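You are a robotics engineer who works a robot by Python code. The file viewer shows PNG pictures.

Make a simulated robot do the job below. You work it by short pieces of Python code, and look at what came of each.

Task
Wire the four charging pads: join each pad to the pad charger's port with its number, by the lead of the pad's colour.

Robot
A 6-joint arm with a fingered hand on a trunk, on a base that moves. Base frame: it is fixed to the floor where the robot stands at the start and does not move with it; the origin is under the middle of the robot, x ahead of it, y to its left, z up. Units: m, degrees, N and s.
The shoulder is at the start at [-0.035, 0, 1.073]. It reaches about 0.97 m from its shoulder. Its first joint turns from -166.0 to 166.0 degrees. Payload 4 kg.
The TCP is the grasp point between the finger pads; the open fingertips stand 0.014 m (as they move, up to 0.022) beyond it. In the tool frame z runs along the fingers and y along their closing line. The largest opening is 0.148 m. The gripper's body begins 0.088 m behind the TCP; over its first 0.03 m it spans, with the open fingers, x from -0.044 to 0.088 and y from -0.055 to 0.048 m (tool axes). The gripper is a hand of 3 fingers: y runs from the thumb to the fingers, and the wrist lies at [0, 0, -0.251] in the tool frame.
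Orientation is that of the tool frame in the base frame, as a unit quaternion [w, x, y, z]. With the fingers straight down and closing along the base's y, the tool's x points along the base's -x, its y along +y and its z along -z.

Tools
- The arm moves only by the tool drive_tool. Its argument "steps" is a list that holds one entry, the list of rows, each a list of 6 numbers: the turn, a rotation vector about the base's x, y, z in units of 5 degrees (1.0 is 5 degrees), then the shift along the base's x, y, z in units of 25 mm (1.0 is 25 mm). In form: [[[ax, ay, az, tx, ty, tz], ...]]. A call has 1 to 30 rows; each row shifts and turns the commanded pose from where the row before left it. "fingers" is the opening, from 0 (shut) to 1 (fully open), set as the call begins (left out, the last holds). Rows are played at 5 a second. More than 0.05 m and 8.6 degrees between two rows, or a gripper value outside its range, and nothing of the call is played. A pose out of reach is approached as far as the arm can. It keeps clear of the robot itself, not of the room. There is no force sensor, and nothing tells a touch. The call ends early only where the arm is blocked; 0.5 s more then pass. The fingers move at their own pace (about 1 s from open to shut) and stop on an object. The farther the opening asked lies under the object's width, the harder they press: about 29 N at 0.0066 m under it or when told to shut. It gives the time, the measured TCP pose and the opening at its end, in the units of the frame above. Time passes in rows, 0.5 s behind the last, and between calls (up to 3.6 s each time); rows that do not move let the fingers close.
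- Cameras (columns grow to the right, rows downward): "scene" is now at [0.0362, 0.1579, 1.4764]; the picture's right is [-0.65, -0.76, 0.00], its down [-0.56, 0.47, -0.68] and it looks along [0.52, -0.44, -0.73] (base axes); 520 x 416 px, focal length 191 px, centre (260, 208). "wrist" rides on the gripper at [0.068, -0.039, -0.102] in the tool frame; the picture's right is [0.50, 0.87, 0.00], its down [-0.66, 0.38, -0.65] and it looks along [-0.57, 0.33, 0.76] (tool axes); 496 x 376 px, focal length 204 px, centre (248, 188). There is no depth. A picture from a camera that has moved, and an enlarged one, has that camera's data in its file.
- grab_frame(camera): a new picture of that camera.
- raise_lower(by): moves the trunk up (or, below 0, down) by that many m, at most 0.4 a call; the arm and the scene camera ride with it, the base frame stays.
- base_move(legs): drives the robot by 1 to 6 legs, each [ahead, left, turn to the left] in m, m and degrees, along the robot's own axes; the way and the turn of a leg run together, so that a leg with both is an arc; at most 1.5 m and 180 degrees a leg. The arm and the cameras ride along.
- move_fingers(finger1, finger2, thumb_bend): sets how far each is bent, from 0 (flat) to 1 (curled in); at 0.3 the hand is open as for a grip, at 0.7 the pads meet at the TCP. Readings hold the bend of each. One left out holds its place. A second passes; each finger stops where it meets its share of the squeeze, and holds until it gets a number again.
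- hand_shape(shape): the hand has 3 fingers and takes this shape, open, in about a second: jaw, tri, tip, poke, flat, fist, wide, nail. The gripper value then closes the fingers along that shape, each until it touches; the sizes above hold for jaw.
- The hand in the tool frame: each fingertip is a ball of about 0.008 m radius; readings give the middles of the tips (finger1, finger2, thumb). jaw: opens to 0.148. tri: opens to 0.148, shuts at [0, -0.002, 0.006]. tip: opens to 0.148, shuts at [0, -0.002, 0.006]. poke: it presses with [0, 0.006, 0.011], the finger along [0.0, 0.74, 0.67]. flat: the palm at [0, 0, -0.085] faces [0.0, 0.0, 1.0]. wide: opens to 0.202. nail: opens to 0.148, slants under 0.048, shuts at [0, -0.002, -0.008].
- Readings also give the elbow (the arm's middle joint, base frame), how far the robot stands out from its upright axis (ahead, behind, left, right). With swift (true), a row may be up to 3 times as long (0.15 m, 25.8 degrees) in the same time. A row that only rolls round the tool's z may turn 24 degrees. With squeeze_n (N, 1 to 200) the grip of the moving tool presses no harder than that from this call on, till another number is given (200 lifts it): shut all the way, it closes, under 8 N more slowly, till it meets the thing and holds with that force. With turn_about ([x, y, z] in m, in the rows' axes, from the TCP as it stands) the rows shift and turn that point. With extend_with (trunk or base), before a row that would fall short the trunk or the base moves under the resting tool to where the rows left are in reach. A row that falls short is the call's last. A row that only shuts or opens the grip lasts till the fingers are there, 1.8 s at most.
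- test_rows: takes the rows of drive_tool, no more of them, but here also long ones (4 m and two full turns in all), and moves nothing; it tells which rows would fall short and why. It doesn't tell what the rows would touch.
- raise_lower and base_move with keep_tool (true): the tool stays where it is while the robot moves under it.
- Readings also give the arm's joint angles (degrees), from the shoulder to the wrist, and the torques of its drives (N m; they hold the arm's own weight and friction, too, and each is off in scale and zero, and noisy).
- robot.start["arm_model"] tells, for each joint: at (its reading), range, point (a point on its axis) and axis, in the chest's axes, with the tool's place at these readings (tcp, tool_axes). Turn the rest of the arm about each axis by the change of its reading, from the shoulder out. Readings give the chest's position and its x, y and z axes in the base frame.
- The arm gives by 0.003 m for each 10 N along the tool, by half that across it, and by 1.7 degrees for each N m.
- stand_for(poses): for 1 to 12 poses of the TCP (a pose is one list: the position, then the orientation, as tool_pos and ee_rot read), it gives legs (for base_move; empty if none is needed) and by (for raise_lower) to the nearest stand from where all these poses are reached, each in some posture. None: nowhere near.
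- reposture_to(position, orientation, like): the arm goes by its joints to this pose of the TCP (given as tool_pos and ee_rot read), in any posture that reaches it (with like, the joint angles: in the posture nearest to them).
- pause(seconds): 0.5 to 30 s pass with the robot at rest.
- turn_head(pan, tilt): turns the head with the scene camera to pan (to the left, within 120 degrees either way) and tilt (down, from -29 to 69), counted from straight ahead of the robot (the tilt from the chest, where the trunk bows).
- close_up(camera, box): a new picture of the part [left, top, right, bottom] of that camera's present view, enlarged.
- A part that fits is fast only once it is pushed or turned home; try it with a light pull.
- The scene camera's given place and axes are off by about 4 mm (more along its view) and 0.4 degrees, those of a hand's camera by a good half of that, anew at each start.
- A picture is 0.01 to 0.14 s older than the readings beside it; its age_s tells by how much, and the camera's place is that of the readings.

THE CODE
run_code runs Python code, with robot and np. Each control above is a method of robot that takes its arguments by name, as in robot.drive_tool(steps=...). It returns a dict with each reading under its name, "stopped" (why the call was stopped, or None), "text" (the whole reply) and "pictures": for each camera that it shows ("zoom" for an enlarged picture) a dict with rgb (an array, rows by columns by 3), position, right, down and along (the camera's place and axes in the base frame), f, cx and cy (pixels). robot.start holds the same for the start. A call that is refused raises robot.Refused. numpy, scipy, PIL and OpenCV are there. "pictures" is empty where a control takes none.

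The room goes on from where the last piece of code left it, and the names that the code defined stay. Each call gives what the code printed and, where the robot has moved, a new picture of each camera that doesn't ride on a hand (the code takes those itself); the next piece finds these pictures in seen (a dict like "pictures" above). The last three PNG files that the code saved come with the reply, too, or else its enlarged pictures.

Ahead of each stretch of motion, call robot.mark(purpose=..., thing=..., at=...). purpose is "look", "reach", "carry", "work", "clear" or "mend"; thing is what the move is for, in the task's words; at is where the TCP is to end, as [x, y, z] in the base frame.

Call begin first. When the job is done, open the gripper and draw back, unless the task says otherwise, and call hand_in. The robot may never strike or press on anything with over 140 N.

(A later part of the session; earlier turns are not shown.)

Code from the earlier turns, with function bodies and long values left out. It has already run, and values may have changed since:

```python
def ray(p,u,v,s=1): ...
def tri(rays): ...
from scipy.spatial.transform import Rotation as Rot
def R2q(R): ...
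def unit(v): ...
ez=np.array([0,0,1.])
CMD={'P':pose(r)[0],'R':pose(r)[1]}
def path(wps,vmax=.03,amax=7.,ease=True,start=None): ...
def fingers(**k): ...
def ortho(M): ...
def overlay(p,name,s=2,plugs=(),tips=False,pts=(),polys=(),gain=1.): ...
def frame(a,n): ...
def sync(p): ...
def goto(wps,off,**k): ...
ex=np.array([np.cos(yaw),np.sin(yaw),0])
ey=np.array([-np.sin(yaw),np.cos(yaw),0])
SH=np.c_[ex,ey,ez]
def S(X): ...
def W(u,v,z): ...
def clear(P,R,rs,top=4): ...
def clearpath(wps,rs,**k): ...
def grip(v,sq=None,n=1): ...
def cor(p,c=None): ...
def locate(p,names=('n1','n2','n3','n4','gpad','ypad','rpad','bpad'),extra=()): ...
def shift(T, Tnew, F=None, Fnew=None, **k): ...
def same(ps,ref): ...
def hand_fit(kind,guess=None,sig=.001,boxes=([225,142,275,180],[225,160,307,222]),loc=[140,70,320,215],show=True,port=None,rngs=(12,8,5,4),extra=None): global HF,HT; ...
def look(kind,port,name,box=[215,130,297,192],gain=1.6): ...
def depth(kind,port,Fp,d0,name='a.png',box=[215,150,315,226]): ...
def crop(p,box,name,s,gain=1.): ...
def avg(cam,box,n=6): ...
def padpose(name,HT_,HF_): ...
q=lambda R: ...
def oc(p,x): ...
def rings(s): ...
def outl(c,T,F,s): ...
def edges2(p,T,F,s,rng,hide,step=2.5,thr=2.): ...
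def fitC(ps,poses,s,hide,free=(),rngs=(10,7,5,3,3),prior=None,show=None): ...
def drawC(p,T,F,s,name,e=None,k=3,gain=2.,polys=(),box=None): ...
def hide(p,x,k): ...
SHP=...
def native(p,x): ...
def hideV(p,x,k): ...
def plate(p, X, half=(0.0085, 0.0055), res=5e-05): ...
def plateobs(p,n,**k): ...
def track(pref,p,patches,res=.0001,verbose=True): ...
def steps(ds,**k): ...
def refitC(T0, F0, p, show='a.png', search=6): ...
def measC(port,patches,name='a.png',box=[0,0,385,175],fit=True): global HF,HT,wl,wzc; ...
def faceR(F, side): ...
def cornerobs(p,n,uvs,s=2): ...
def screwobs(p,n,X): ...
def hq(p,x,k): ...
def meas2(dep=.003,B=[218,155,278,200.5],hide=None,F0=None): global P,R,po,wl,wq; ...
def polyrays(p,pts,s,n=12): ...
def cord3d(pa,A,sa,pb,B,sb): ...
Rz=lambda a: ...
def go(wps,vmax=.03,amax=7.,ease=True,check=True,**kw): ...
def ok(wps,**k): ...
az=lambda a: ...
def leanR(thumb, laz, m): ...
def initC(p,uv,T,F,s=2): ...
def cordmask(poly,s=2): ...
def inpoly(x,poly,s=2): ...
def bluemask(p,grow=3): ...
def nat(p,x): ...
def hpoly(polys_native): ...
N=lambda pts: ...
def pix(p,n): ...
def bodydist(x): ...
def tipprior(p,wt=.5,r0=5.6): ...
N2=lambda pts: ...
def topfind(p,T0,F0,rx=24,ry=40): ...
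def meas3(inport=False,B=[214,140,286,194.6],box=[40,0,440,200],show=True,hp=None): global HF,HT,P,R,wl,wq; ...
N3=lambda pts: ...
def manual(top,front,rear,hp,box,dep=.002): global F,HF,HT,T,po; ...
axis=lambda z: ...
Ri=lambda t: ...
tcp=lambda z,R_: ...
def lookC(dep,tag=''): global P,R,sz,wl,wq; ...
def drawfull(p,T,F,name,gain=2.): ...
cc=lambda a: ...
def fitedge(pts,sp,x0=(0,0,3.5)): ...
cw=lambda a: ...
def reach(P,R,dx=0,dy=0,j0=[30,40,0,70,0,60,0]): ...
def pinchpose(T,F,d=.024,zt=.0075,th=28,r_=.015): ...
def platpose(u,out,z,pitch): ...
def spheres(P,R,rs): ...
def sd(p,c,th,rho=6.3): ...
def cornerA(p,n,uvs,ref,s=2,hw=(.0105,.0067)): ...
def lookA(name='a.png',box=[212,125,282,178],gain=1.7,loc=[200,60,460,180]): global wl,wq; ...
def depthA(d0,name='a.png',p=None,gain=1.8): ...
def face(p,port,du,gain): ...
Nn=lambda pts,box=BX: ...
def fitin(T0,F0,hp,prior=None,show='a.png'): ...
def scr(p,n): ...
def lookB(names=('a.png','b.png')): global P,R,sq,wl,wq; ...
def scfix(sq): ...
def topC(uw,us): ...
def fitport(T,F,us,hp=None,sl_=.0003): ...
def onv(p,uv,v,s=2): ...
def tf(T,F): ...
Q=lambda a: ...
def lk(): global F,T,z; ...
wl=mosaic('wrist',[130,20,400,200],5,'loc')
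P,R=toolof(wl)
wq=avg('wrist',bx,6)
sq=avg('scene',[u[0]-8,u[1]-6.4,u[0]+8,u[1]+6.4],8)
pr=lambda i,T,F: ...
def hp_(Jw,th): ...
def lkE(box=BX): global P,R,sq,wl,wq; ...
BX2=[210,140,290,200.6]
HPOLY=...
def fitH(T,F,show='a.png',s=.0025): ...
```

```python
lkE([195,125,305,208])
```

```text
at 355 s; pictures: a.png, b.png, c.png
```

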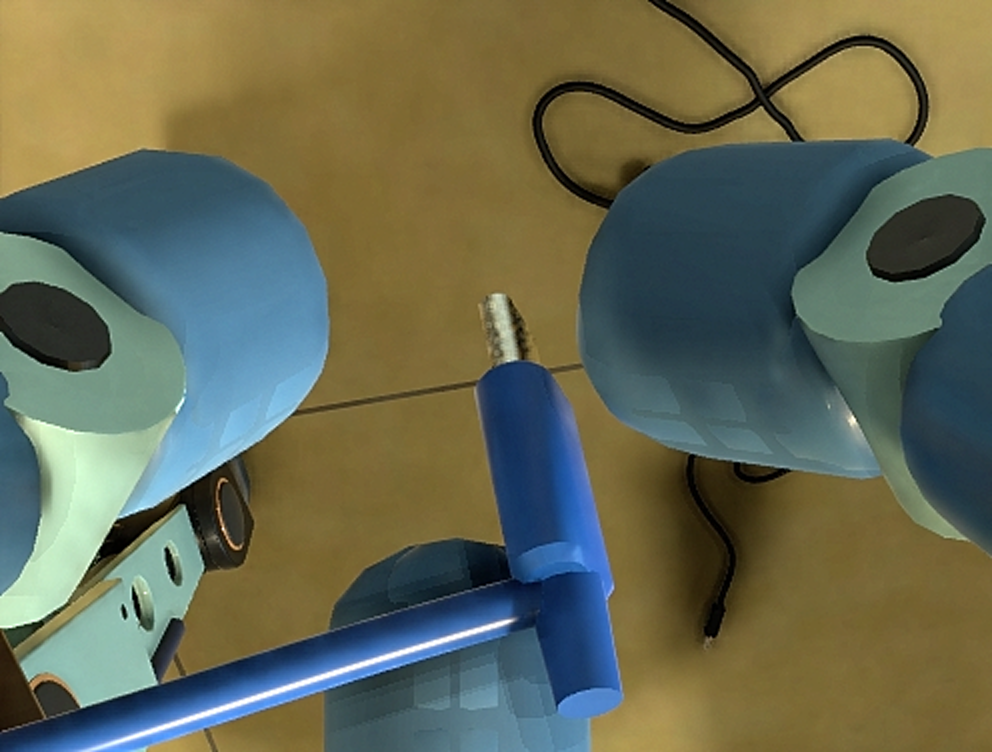

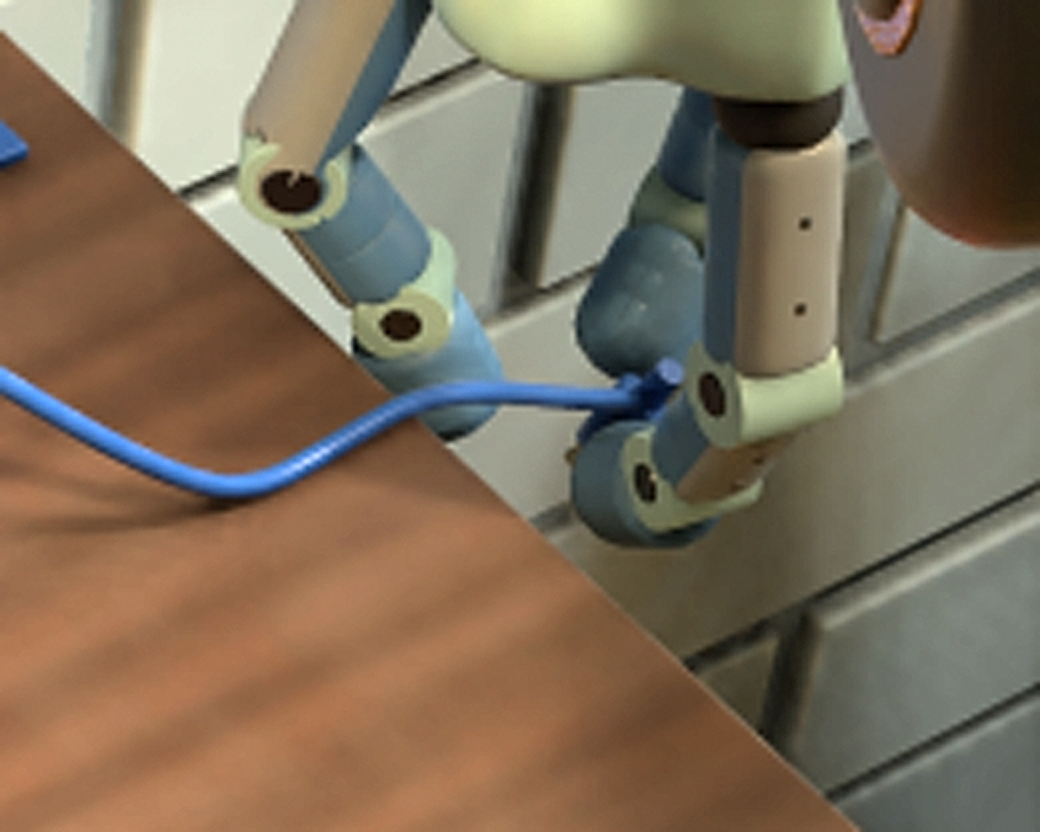

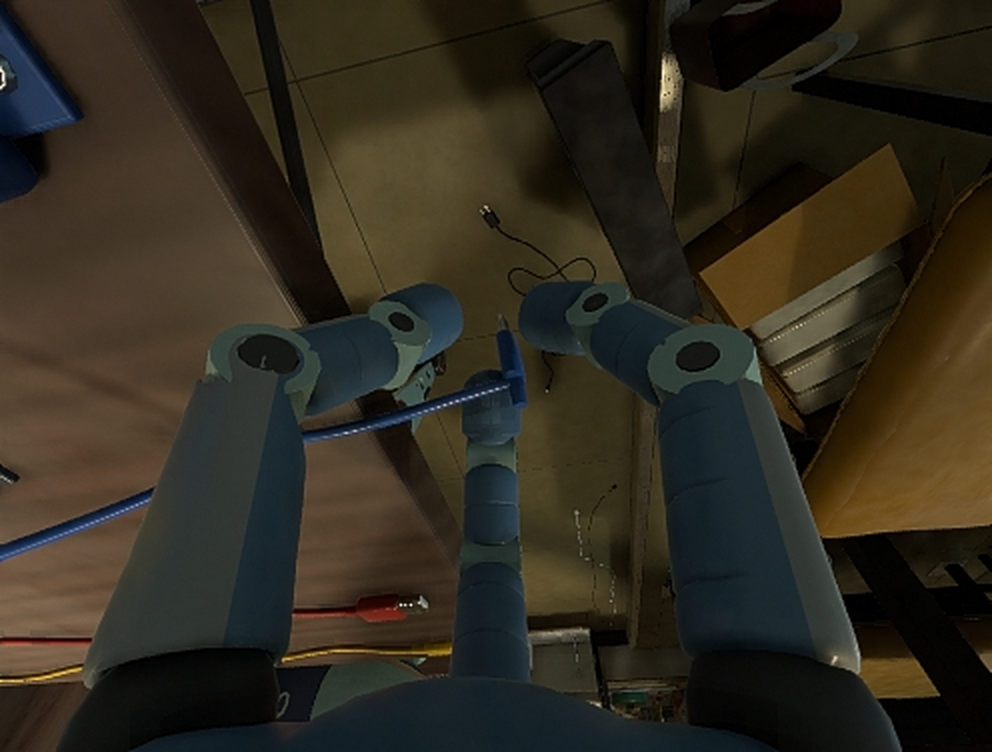

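```python
bx=[195,125,305,208]
best=None
for yw in (-15,0,15):
  F0=Rot.from_rotvec(R@np.array([.866,-.5,0])*np.radians(12)+R@np.array([.5,.866,0])*np.radians(22)).as_matrix()@frame(-ez,az(259+yw))
  T0=initC(wq,(590,701),P+R@np.array([0,0,.019]),F0)
  (po,),_=fitC([wq],[(T0,F0)],SHP,hpoly([Nn([(400,610),(535,572),(545,635),(400,670)],bx)]),rngs=(16,12,8,5,3),show=['a.png']);T,F=po
  Tt=T+unit(T-cor(wq)['position'])*.0025
  print('corr',(R.T@(Tt-P)*1000).round(2),(SH.T@F).round(3).tolist(),np.degrees(np.arctan2(S(F[:,0])[1],S(F[:,0])[0])),'joint',S(Tt-F[:,2]*.0239-P)*1000,S(Tt-F[:,2]*.0239))
```

```text
med res 0.31 n 220 {}
corr [-0.34  3.92 22.49] [[0.921, -0.161, 0.355], [-0.21, -0.972, 0.104], [0.328, -0.17, -0.929]] -12.841370824906639 joint [-11.3899  -5.2485  -0.2746] [ 0.6583 -0.4506  0.7855]
med res 0.29 n 219 {}
corr [-0.35  3.93 22.5 ] [[0.921, -0.161, 0.355], [-0.21, -0.972, 0.104], [0.328, -0.17, -0.929]] -12.868119476301027 joint [-11.3974  -5.2476  -0.2812] [ 0.6583 -0.4506  0.7855]
med res 0.19 n 227 {}
corr [-0.3   4.31 22.84] [[0.918, 0.172, 0.358], [0.148, -0.985, 0.092], [0.368, -0.032, -0.929]] 9.181045644331839 joint [-11.6977  -5.288   -0.6242] [ 0.658  -0.4506  0.7851]
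at 355 s; pictures: a.png
```

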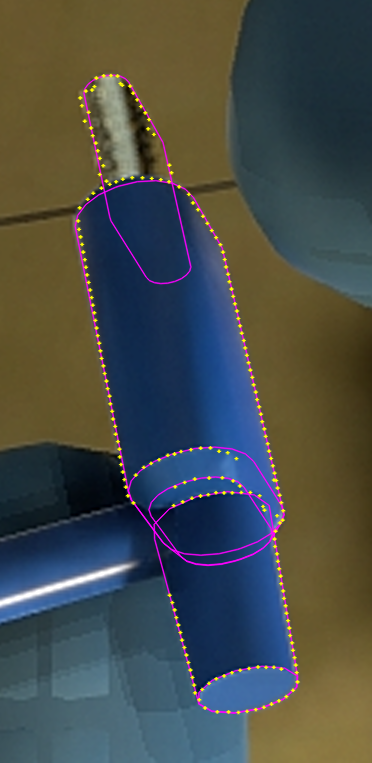

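```python
go([(CMD['P']-ex*.016-ey*.006,leanR(55,270,0))],vmax=.006)
lkE([195,125,305,208])
```

```text
rows 3 t 356.4 pos [ 0.5877 -0.5343  0.7866] err mm [-0.1 -0.7 -0.1] deg [-0.21  0.08 -0.16] j [42.5, 58.8, 0.0, 56.1, 7.5, 58.1, 86.7] tq [3.27, -23.94, -0.19, -7.15, -0.05, -0.05, 0.04] bend [0.64, 0.64, 0.65] tips [[0.016, 0.0095, 0.0061], [-0.0172, 0.0097, 0.0058], [-0.0005, -0.0189, 0.0061]]
at 356 s; pictures: scene, a.png, b.png, c.png
```

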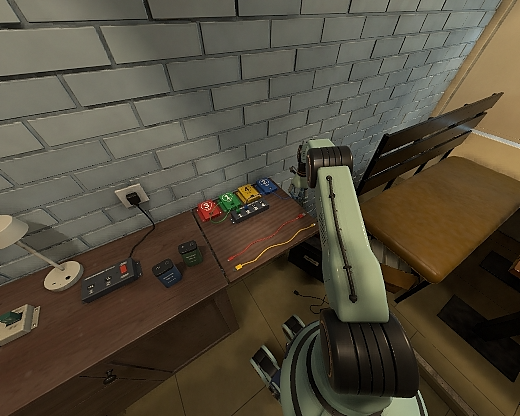

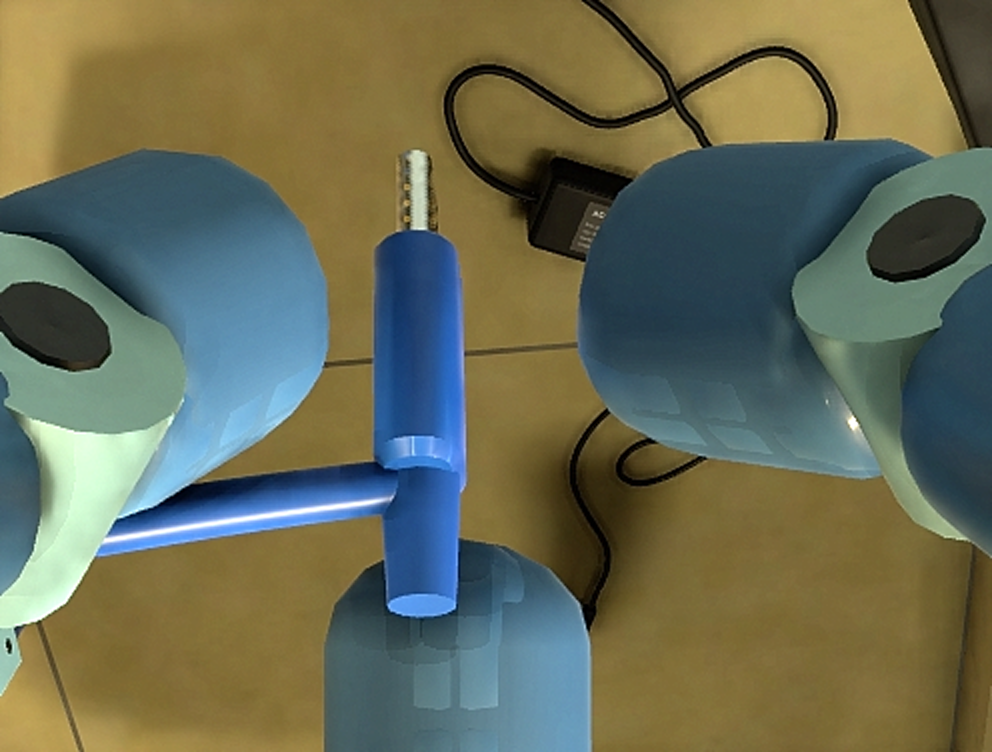

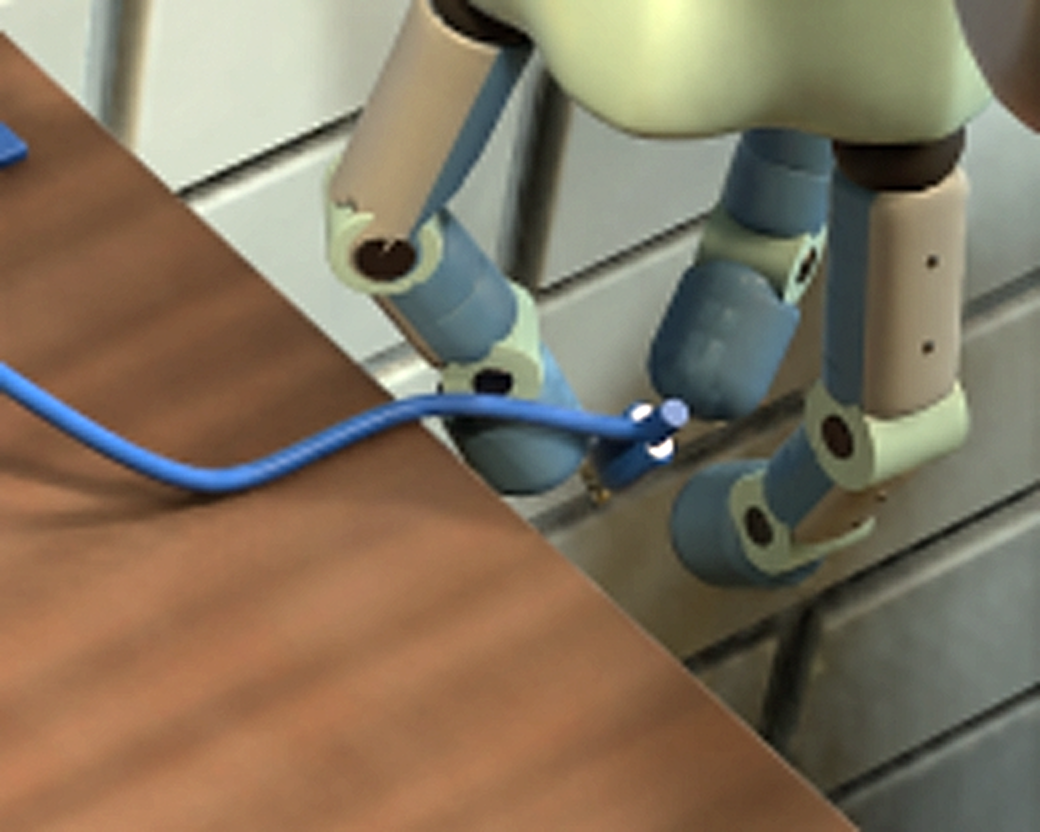

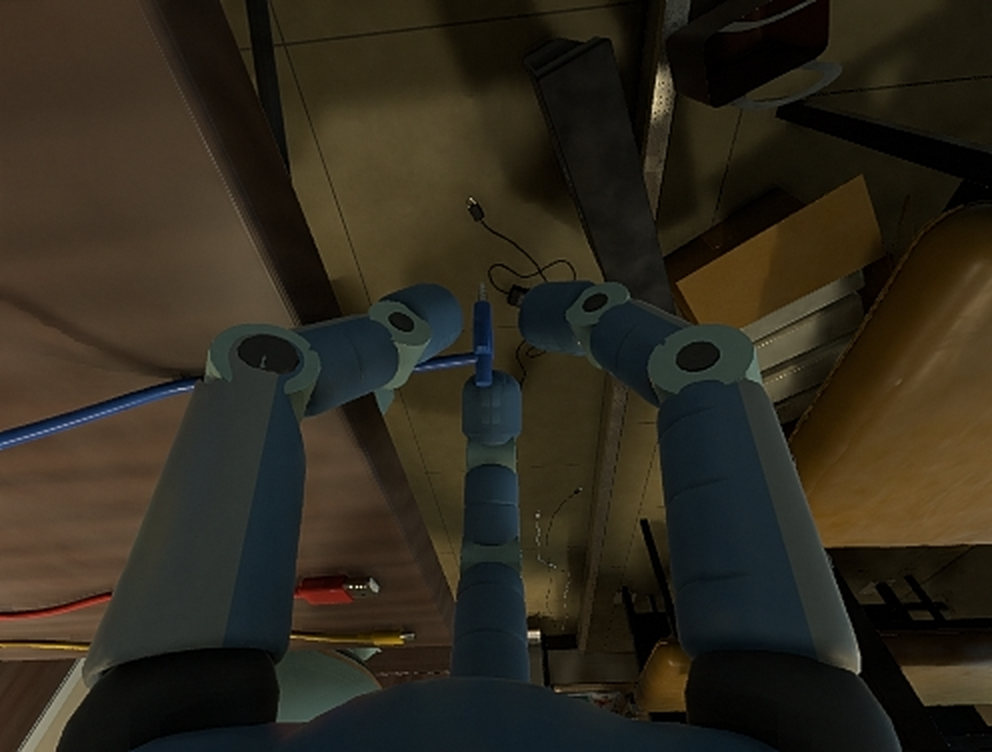

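```python
lkE([195,125,305,208])
```

```text
at 356 s; pictures: a.png, b.png, c.png
```

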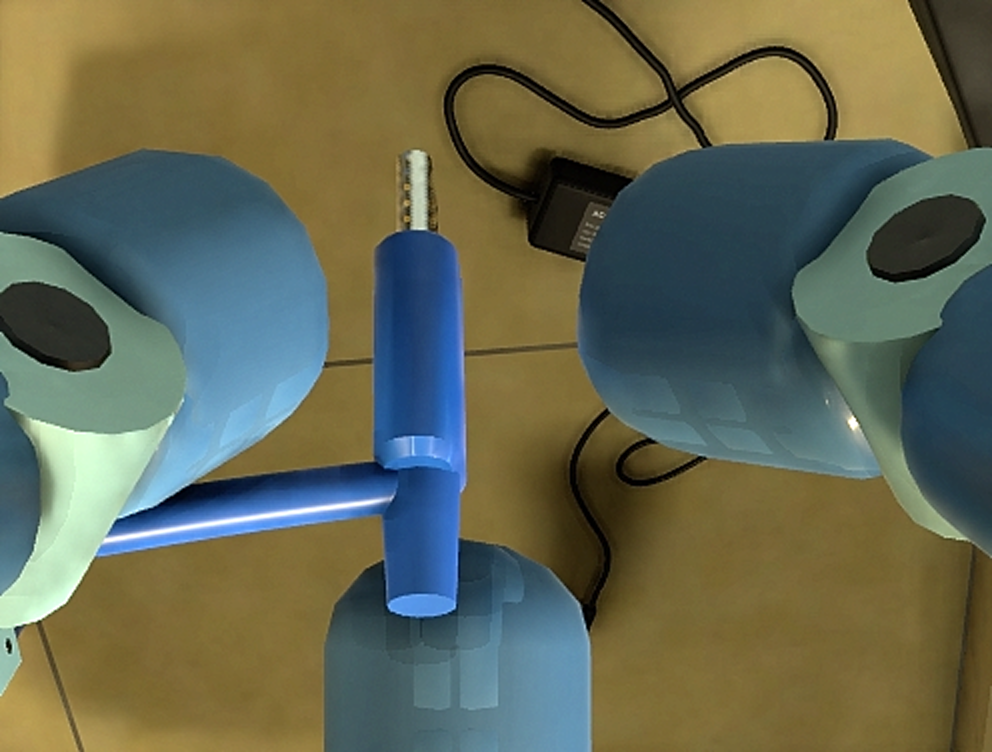

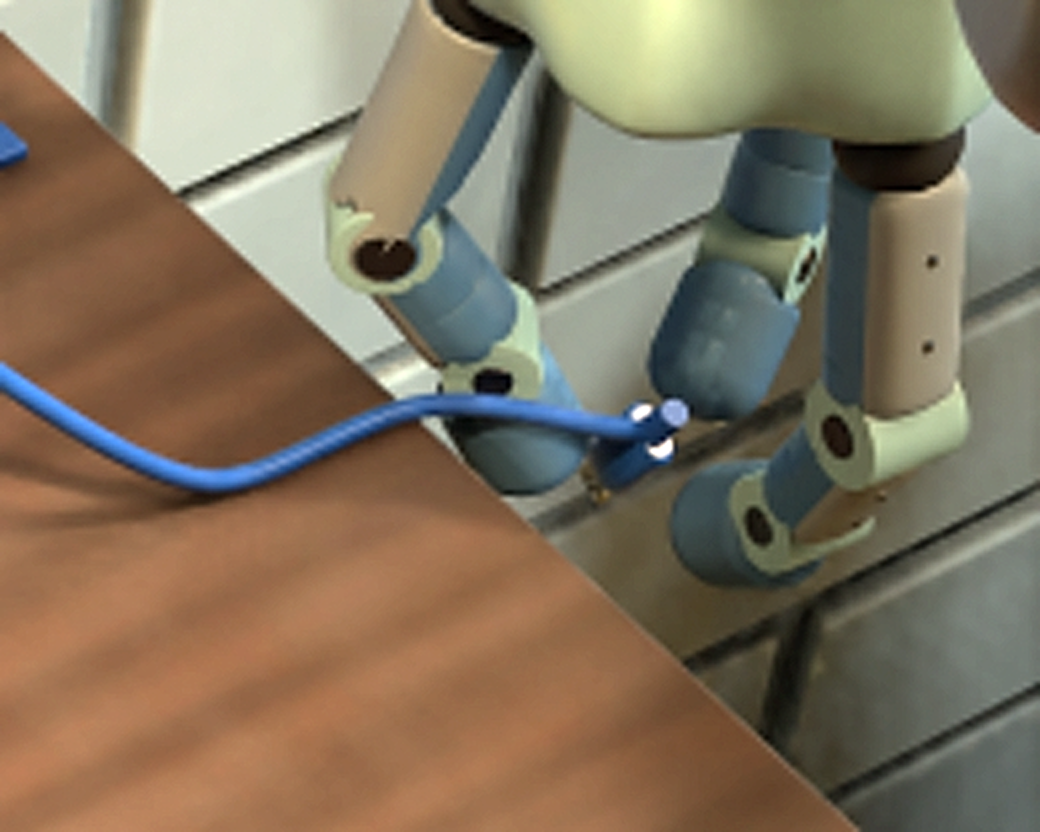

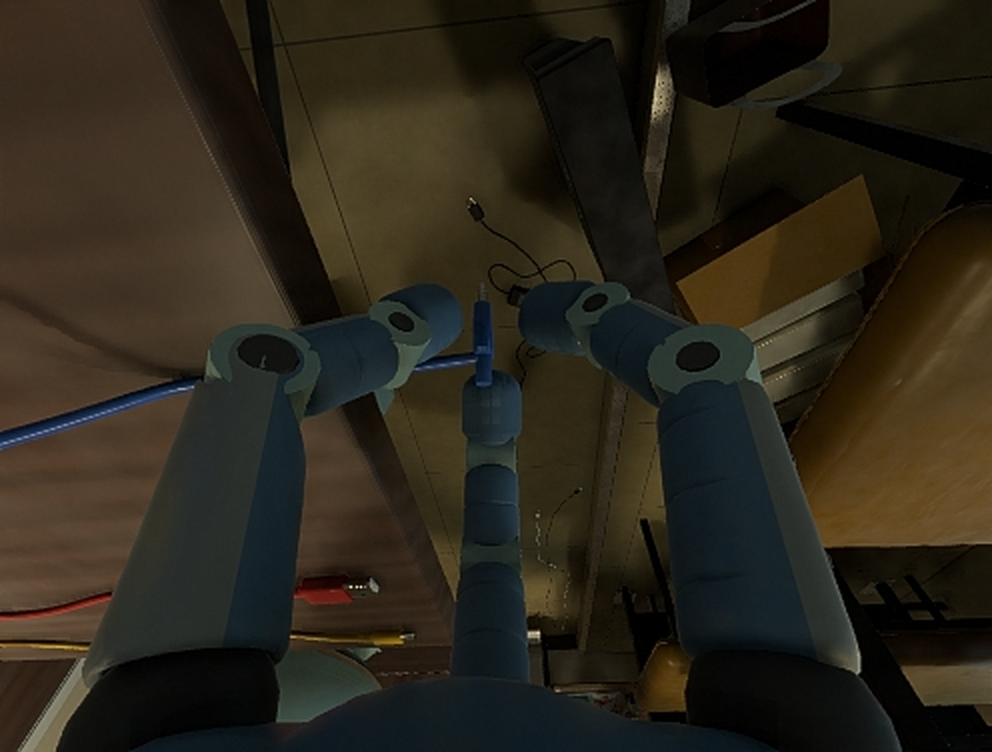

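```python
for yw in (-10,0,10):
  F0=Rot.from_rotvec(R@np.array([.5,.866,0])*np.radians(22)).as_matrix()@frame(-ez,az(265+yw))
  T0=initC(wq,(421,604),P+R@np.array([.009,-.007,.021]),F0)
  (po,),_=fitC([wq],[(T0,F0)],SHP,hpoly([Nn([(300,465),(392,455),(400,520),(300,535)],bx)]),rngs=(16,12,8,5,3),show=['a.png']);T,F=po
  Tt=T+unit(T-cor(wq)['position'])*.0025
  print('corr',(R.T@(Tt-P)*1000).round(2),(SH.T@F).round(3).tolist(),np.degrees(np.arctan2(S(F[:,0])[1],S(F[:,0])[0])),'joint',S(Tt-F[:,2]*.0239-P)*1000,S(Tt-F[:,2]*.0239))
drawC(sq,Tt,F,SHP,'b.png',k=6,gain=2.2)
```

```text
med res 0.21 n 242 {}
corr [ 6.95 -7.66 23.17] [[0.873, -0.054, 0.484], [-0.045, -0.999, -0.03], [0.485, 0.004, -0.875]] -2.980730417968241 joint [-1.4468  2.9352 -2.2586] [ 0.6536 -0.4475  0.7835]
med res 0.35 n 242 {}
corr [ 7.2  -7.99 22.68] [[0.869, -0.109, 0.483], [-0.111, -0.994, -0.024], [0.483, -0.032, -0.875]] -7.278622087708769 joint [-1.0455  2.9281 -1.7608] [ 0.654  -0.4475  0.784 ]
med res 0.37 n 239 {}
corr [ 7.12 -7.94 22.73] [[0.87, -0.109, 0.481], [-0.111, -0.993, -0.025], [0.48, -0.032, -0.876]] -7.285923033175789 joint [-1.075   2.9331 -1.7834] [ 0.654  -0.4475  0.784 ]
at 356 s; pictures: a.png, b.png
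```

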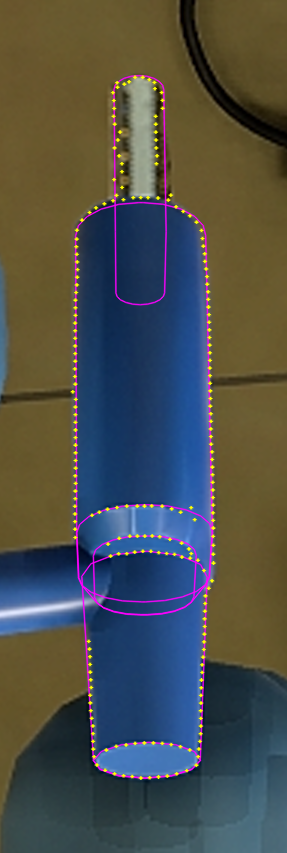

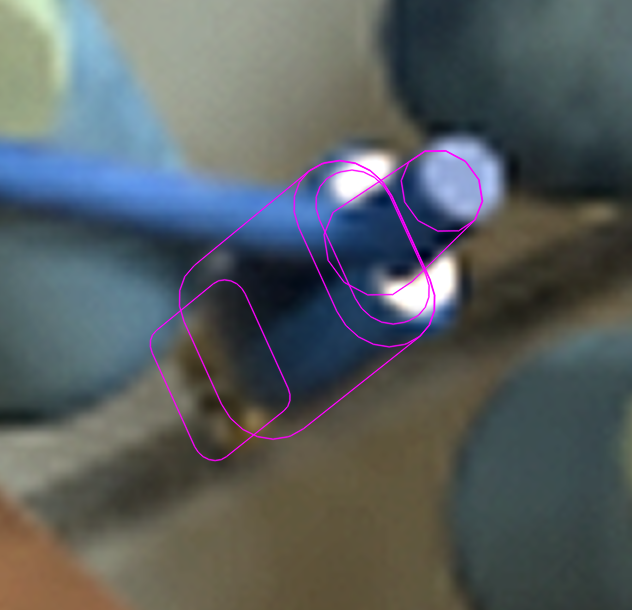

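```python
F0=Rot.from_rotvec(R@np.array([.5,.866,0])*np.radians(22)).as_matrix()@frame(-ez,az(255));T0=initC(wq,(421,604),P+R@np.array([.009,-.007,.021]),F0)
(po,),_=fitC([wq],[(T0,F0)],SHP,hpoly([Nn([(300,465),(392,455),(400,520),(300,535)],bx)]),rngs=(16,12,8,5,3));T,F=po;Tt=T+unit(T-cor(wq)['position'])*.0025
HF0=np.array([[.866,.5,0],[-.5,.866,0],[0,0,1]]);HF0=ortho(HF0)
def around(Tt,F,h=.0168,a=.001,under=0):
    R_=Rot.from_rotvec(F[:,2]*np.radians(under)).as_matrix()@F@HF0.T
    return Tt-F[:,2]*h-R_@(HF0[:,0]*a+np.array([0,0,.0062])),R_
off=sync(wl);wp=around(Tt,F,under=6)
print(off[0]*1000,S(wp[0]),np.degrees(np.arctan2(-S(wp[1][:,1])[1],-S(wp[1][:,1])[0])),clear(*wp,[.019]*3),ok([wp],vmax=.006))
rows,pp,rr=path([wp],vmax=.006)
for p_,r_ in zip(pp,rr): print([(F.T@(p_+r_@t-Tt)*1000).round(1).tolist() for t in wl['tips']])
```

```text
med res 0.21 n 242 {}
[-1.4193  0.1143  0.916 ] [ 0.6532 -0.4473  0.7823] 54.48495322148944 [(np.float64(4.6), 'dj2', 'shelf'), (np.float64(9.3), 'l2', 'shelf'), (np.float64(12.2), 'cap2', 'shelf'), (np.float64(19.7), 'mj2', 'shelf')] every row is in reach
[[6.2, 19.5, -17.0], [-18.4, 2.1, -31.1], [7.1, -13.3, -16.7]]
[[6.3, 19.2, -16.9], [-19.0, 1.5, -29.2], [7.6, -13.7, -16.5]]
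[[6.5, 18.5, -16.8], [-19.9, 0.3, -25.4], [8.4, -14.3, -16.4]]
[[6.5, 17.8, -16.8], [-20.5, -0.9, -21.7], [9.1, -15.0, -16.5]]
[[6.4, 17.3, -16.8], [-20.6, -1.9, -18.7], [9.5, -15.4, -16.8]]
[[6.4, 17.0, -16.9], [-20.6, -2.4, -17.2], [9.7, -15.7, -16.9]]
at 356 s; pictures: scene
```

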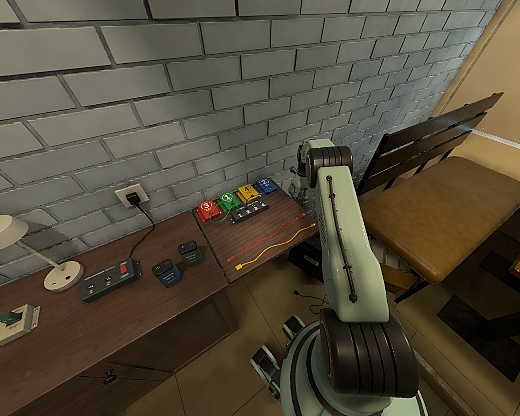

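```python
goto([wp],off,vmax=.006)
lkE(BX2)
```

```text
rows 5 t 357.8 pos [ 0.5848 -0.5322  0.7833] err mm [-1.5 -1.9  0.1] deg [-0.13  0.3   0.07] j [48.3, 48.5, 0.0, 87.9, 63.5, 26.2, 34.4] tq [3.73, -21.41, 0.22, -6.08, 0.29, -0.02, -0.06] bend [0.64, 0.64, 0.65] tips [[0.016, 0.0095, 0.0061], [-0.0172, 0.0097, 0.0058], [-0.0005, -0.0189, 0.0061]]
at 358 s; pictures: scene, a.png, b.png, c.png
```

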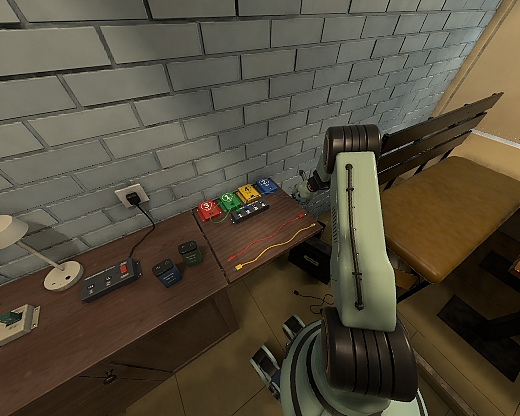

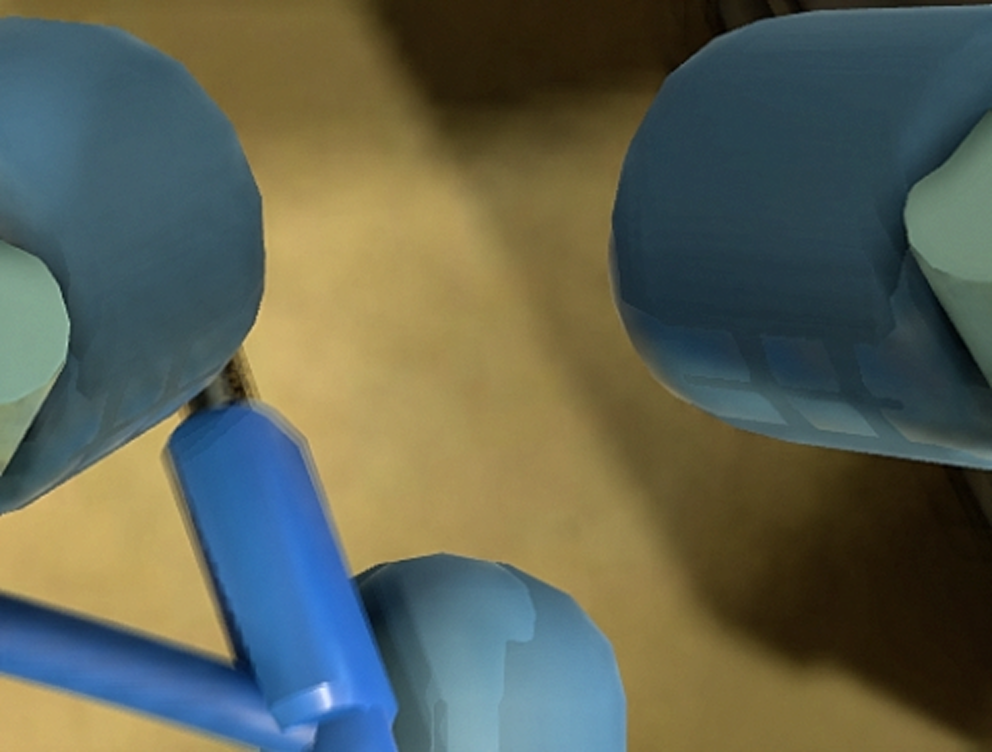

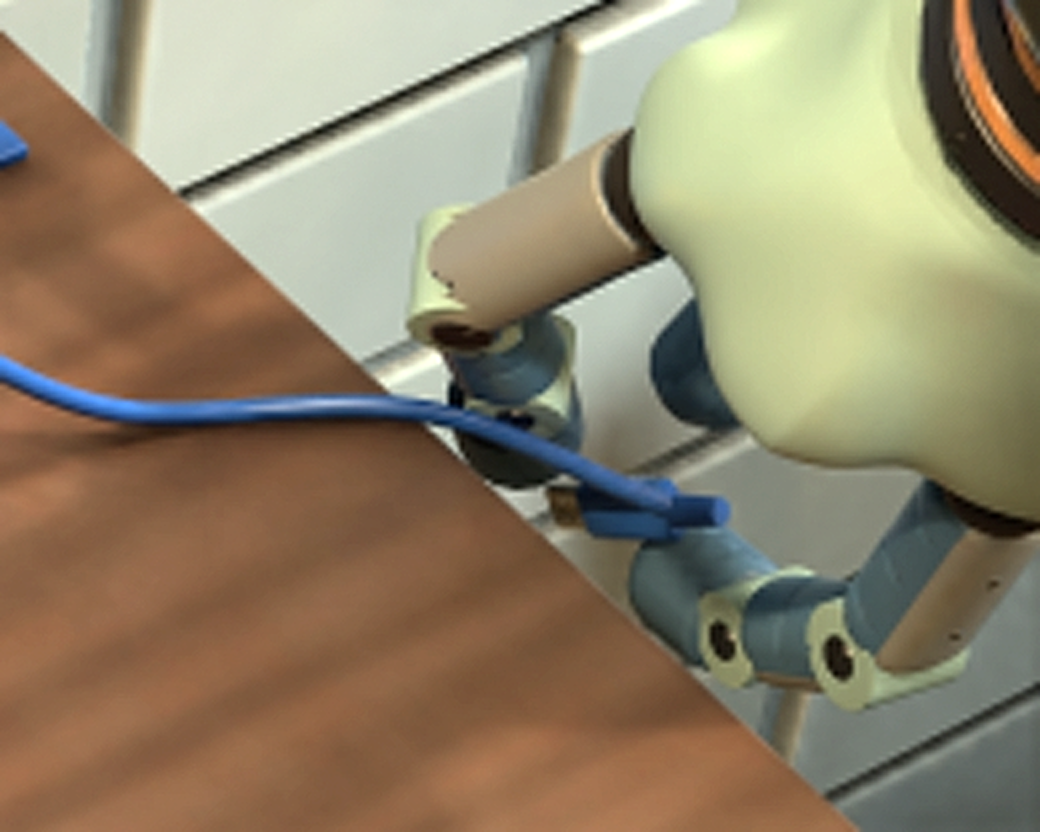

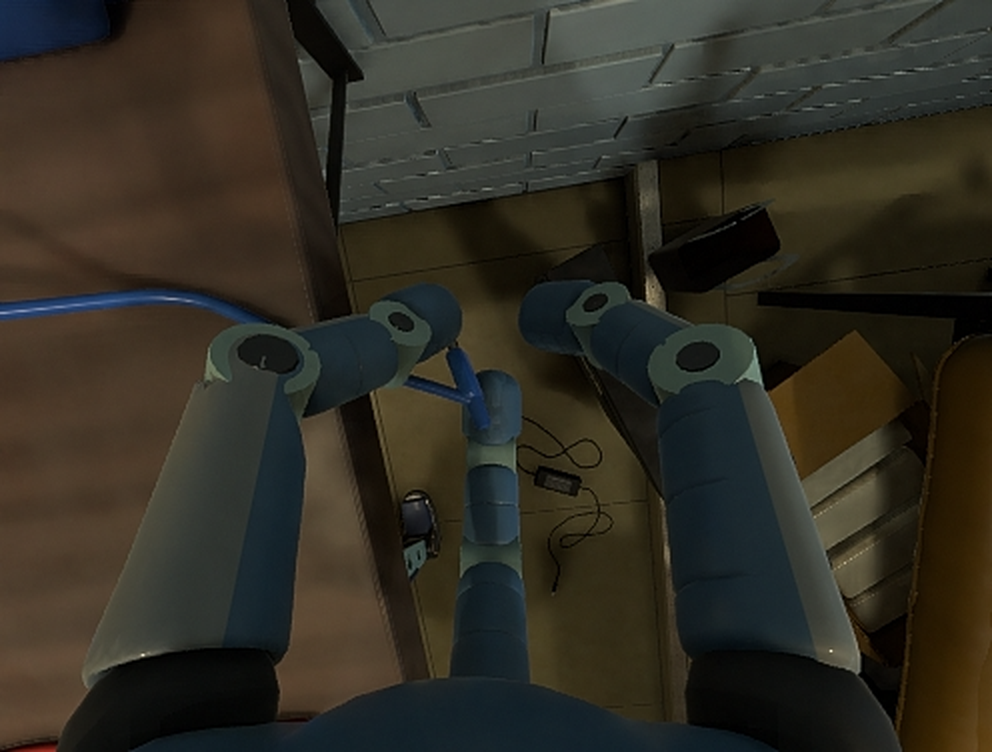

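```python
bx=[190,140,300,223];lkE(bx)
s0=avg('scene',[245,175,315,231],3);overlay(s0,'c.png',2,gain=1.8)
```

```text
at 358 s; pictures: a.png, b.png, c.png
```

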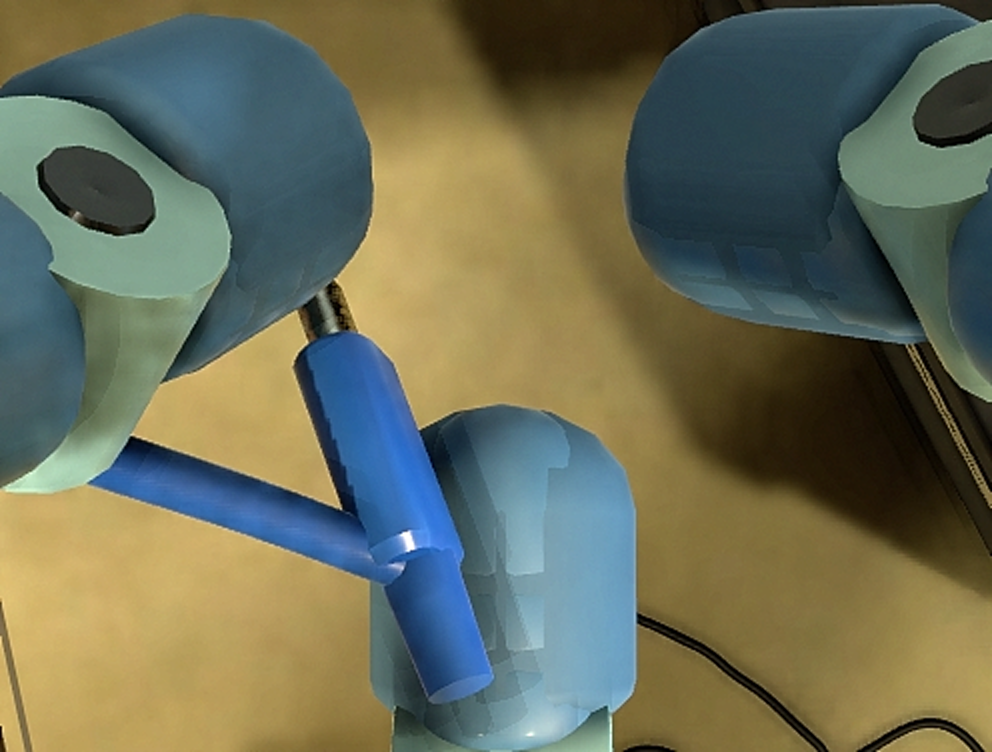

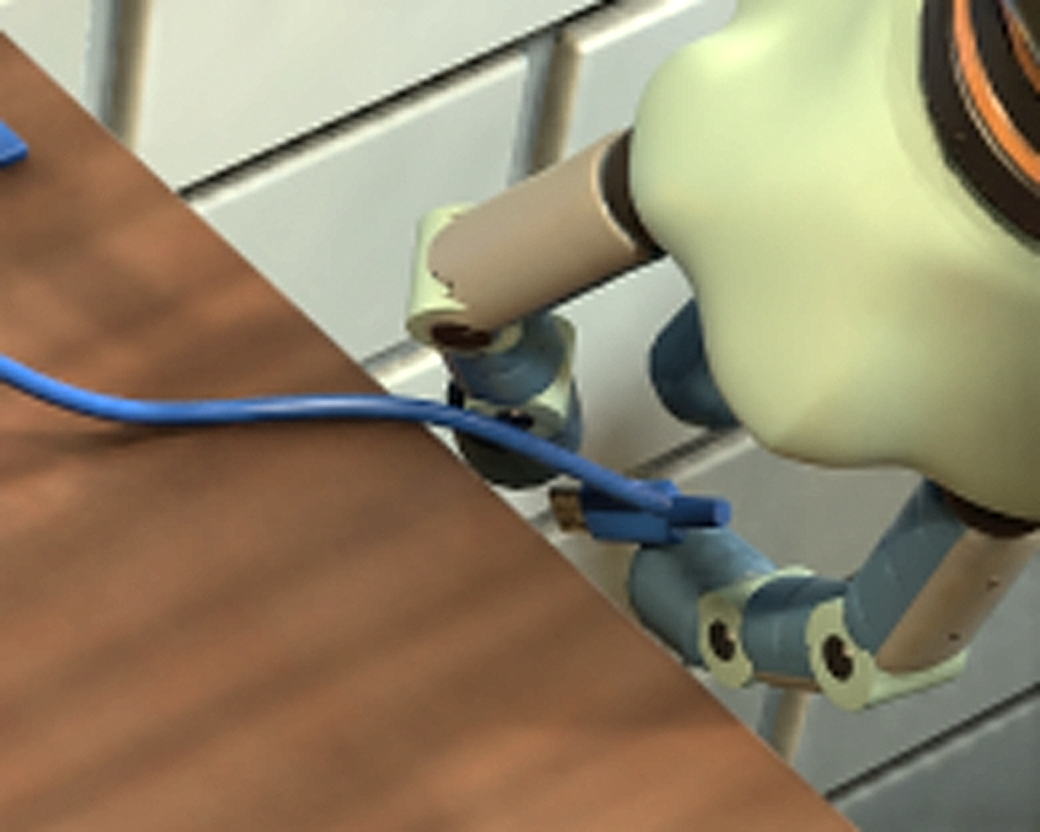

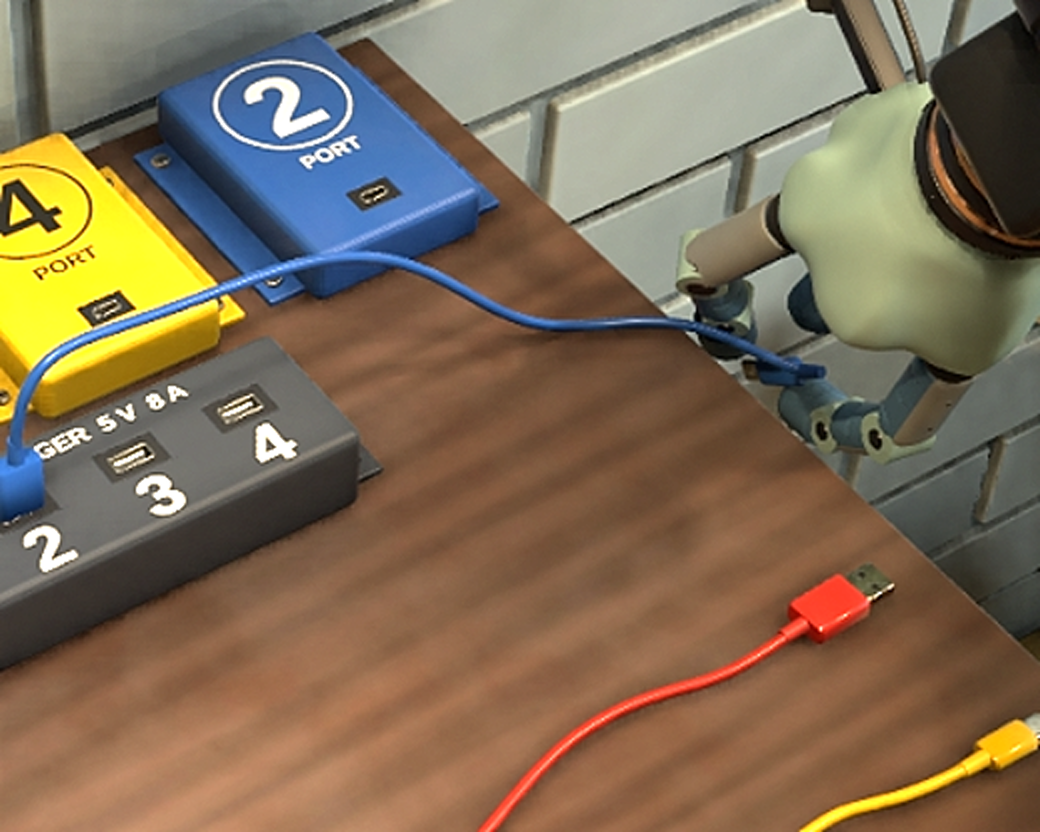

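```python
Xt,e1=tri([ray(cor(wq),460,686,2),ray(cor(sq),722,513,2)]);Xb,e2_=tri([ray(cor(wq),318,290,2),ray(cor(sq),556,508,2)])
print(S(Xt),e1,S(Xb),e2_,np.linalg.norm(Xt-Xb))
a=unit(Xb-Xt);best=[]
for yw in (-60,-30,0,30,60,90):
  F0=frame(a,R@np.array([.5,.866,0]));F0=Rot.from_rotvec(a*np.radians(yw)).as_matrix()@F0
  T0=initC(wq,(460,686),Xt+a*.0327,F0)
  (po,),_=fitC([wq],[(T0,F0)],SHP,hpoly([Nn([(200,450),(370,510),(410,560),(395,595),(200,530)],bx),Nn([(200,250),(360,250),(335,285),(290,320),(200,370)],bx)]),rngs=(16,12,8,5,3));T,F=po
  Tt=T+unit(T-cor(wq)['position'])*.0025
  print(yw,(SH.T@F).round(2).tolist(),'joint',S(Tt-F[:,2]*.0239),'tips',[(F.T@(P+R@t-Tt)*1000).round(1).tolist() for t in wl['tips']])
print([S(P+R@t).round(4) for t in wl['tips']])
A=[(300,310),(250,321),(200,298),(150,297),(60,303)]
cord3d(wl,[(440,390),(410,382),(280,327),(220,305),(160,297),(60,303)],2,sq,[(660,503),(600,474),(520,436),(430,410),(350,405),(250,411),(150,411),(60,393),(0,366)],2)
```

```text
[ 0.6302 -0.4423  0.789 ] [5.554480004448317e-06, 5.554480004559121e-06] [ 0.6565 -0.4339  0.7724] [0.0007774818583465864, 0.000777481858346793] 0.032247622840473854
med res 0.2 n 199 {}
-60 [[0.5, 0.27, 0.82], [0.1, -0.96, 0.25], [0.86, -0.04, -0.51]] joint [ 0.637  -0.4398  0.7824] tips [[7.0, 31.3, -10.3], [-13.4, 6.0, -17.3], [13.8, 1.2, 0.9]]
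med res 0.21 n 199 {}
-30 [[0.5, 0.27, 0.82], [0.1, -0.96, 0.25], [0.86, -0.04, -0.51]] joint [ 0.637  -0.4398  0.7824] tips [[7.0, 31.3, -10.3], [-13.4, 6.0, -17.3], [13.8, 1.2, 0.9]]
med res 0.22 n 194 {}
0 [[0.55, 0.11, 0.83], [-0.21, -0.94, 0.26], [0.81, -0.32, -0.5]] joint [ 0.6373 -0.4398  0.7831] tips [[15.5, 27.8, -10.2], [-11.7, 10.2, -17.4], [12.4, -2.8, 1.2]]
med res 0.22 n 192 {}
30 [[0.55, 0.11, 0.83], [-0.21, -0.94, 0.26], [0.81, -0.32, -0.5]] joint [ 0.6373 -0.4398  0.7831] tips [[15.5, 27.8, -10.2], [-11.7, 10.2, -17.4], [12.4, -2.8, 1.3]]
med res 0.22 n 193 {}
60 [[0.55, 0.11, 0.83], [-0.21, -0.94, 0.26], [0.81, -0.32, -0.5]] joint [ 0.6373 -0.4398  0.7831] tips [[15.5, 27.8, -10.3], [-11.7, 10.2, -17.4], [12.4, -2.8, 1.2]]
med res 0.21 n 199 {}
90 [[-0.5, -0.27, 0.82], [-0.1, 0.96, 0.25], [-0.86, 0.04, -0.51]] joint [ 0.6371 -0.4398  0.7824] tips [[-6.9, -31.2, -10.3], [13.5, -6.0, -17.3], [-13.7, -1.1, 0.9]]
[array([ 0.6601, -0.4657,  0.78  ]), array([ 0.6373, -0.4453,  0.7672]), array([ 0.6647, -0.4332,  0.7815])]
(440, 390) [ 0.6447 -0.4321  0.7896] 0.01 20
(410, 382) [ 0.6492 -0.4252  0.7947] 0.08 36
(280, 327) [ 0.6695 -0.3975  0.804 ] 0.11 98
(220, 305) [ 0.6773 -0.3832  0.8036] 0.06 124
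(160, 297) [ 0.681  -0.3712  0.8069] 0.05 142
(60, 303) [ 0.6821 -0.3552  0.8158] 0.11 163
at 358 s; pictures: none, as the robot has not moved
```

```python
wps=[(CMD['P']-ey*.028,CMD['R']),(W(.660,-.478,.812),leanR(40,185,12)),(W(.668,-.465,.822),leanR(25,270,0))]
print(ok(wps,vmax=.012,amax=5),clearpath(wps,[.019]*3,vmax=.012,amax=5))
go(wps,vmax=.012,amax=5)
lkE([150,100,300,213])
```

```text
every row is in reach [(np.float64(4.8), 'dj2', 'shelf', 0), (np.float64(13.4), 'dj2', 'shelf', 1), (np.float64(27.8), 'l2', 'shelf', 2)]
rows 11 t 360.8 pos [ 0.6008 -0.5498  0.8217] err mm [ 0.7  0.1 -0.3] deg [-0.21  0.3   0.06] j [43.1, 60.4, 0.0, 46.7, 6.8, 66.0, 117.1] tq [3.7, -24.58, 0.26, -7.35, 0.0, -0.12, -0.01] bend [0.64, 0.64, 0.65] tips [[0.016, 0.0095, 0.0061], [-0.0172, 0.0097, 0.0058], [-0.0005, -0.0189, 0.0061]]
at 361 s; pictures: scene, a.png, b.png, c.png
```

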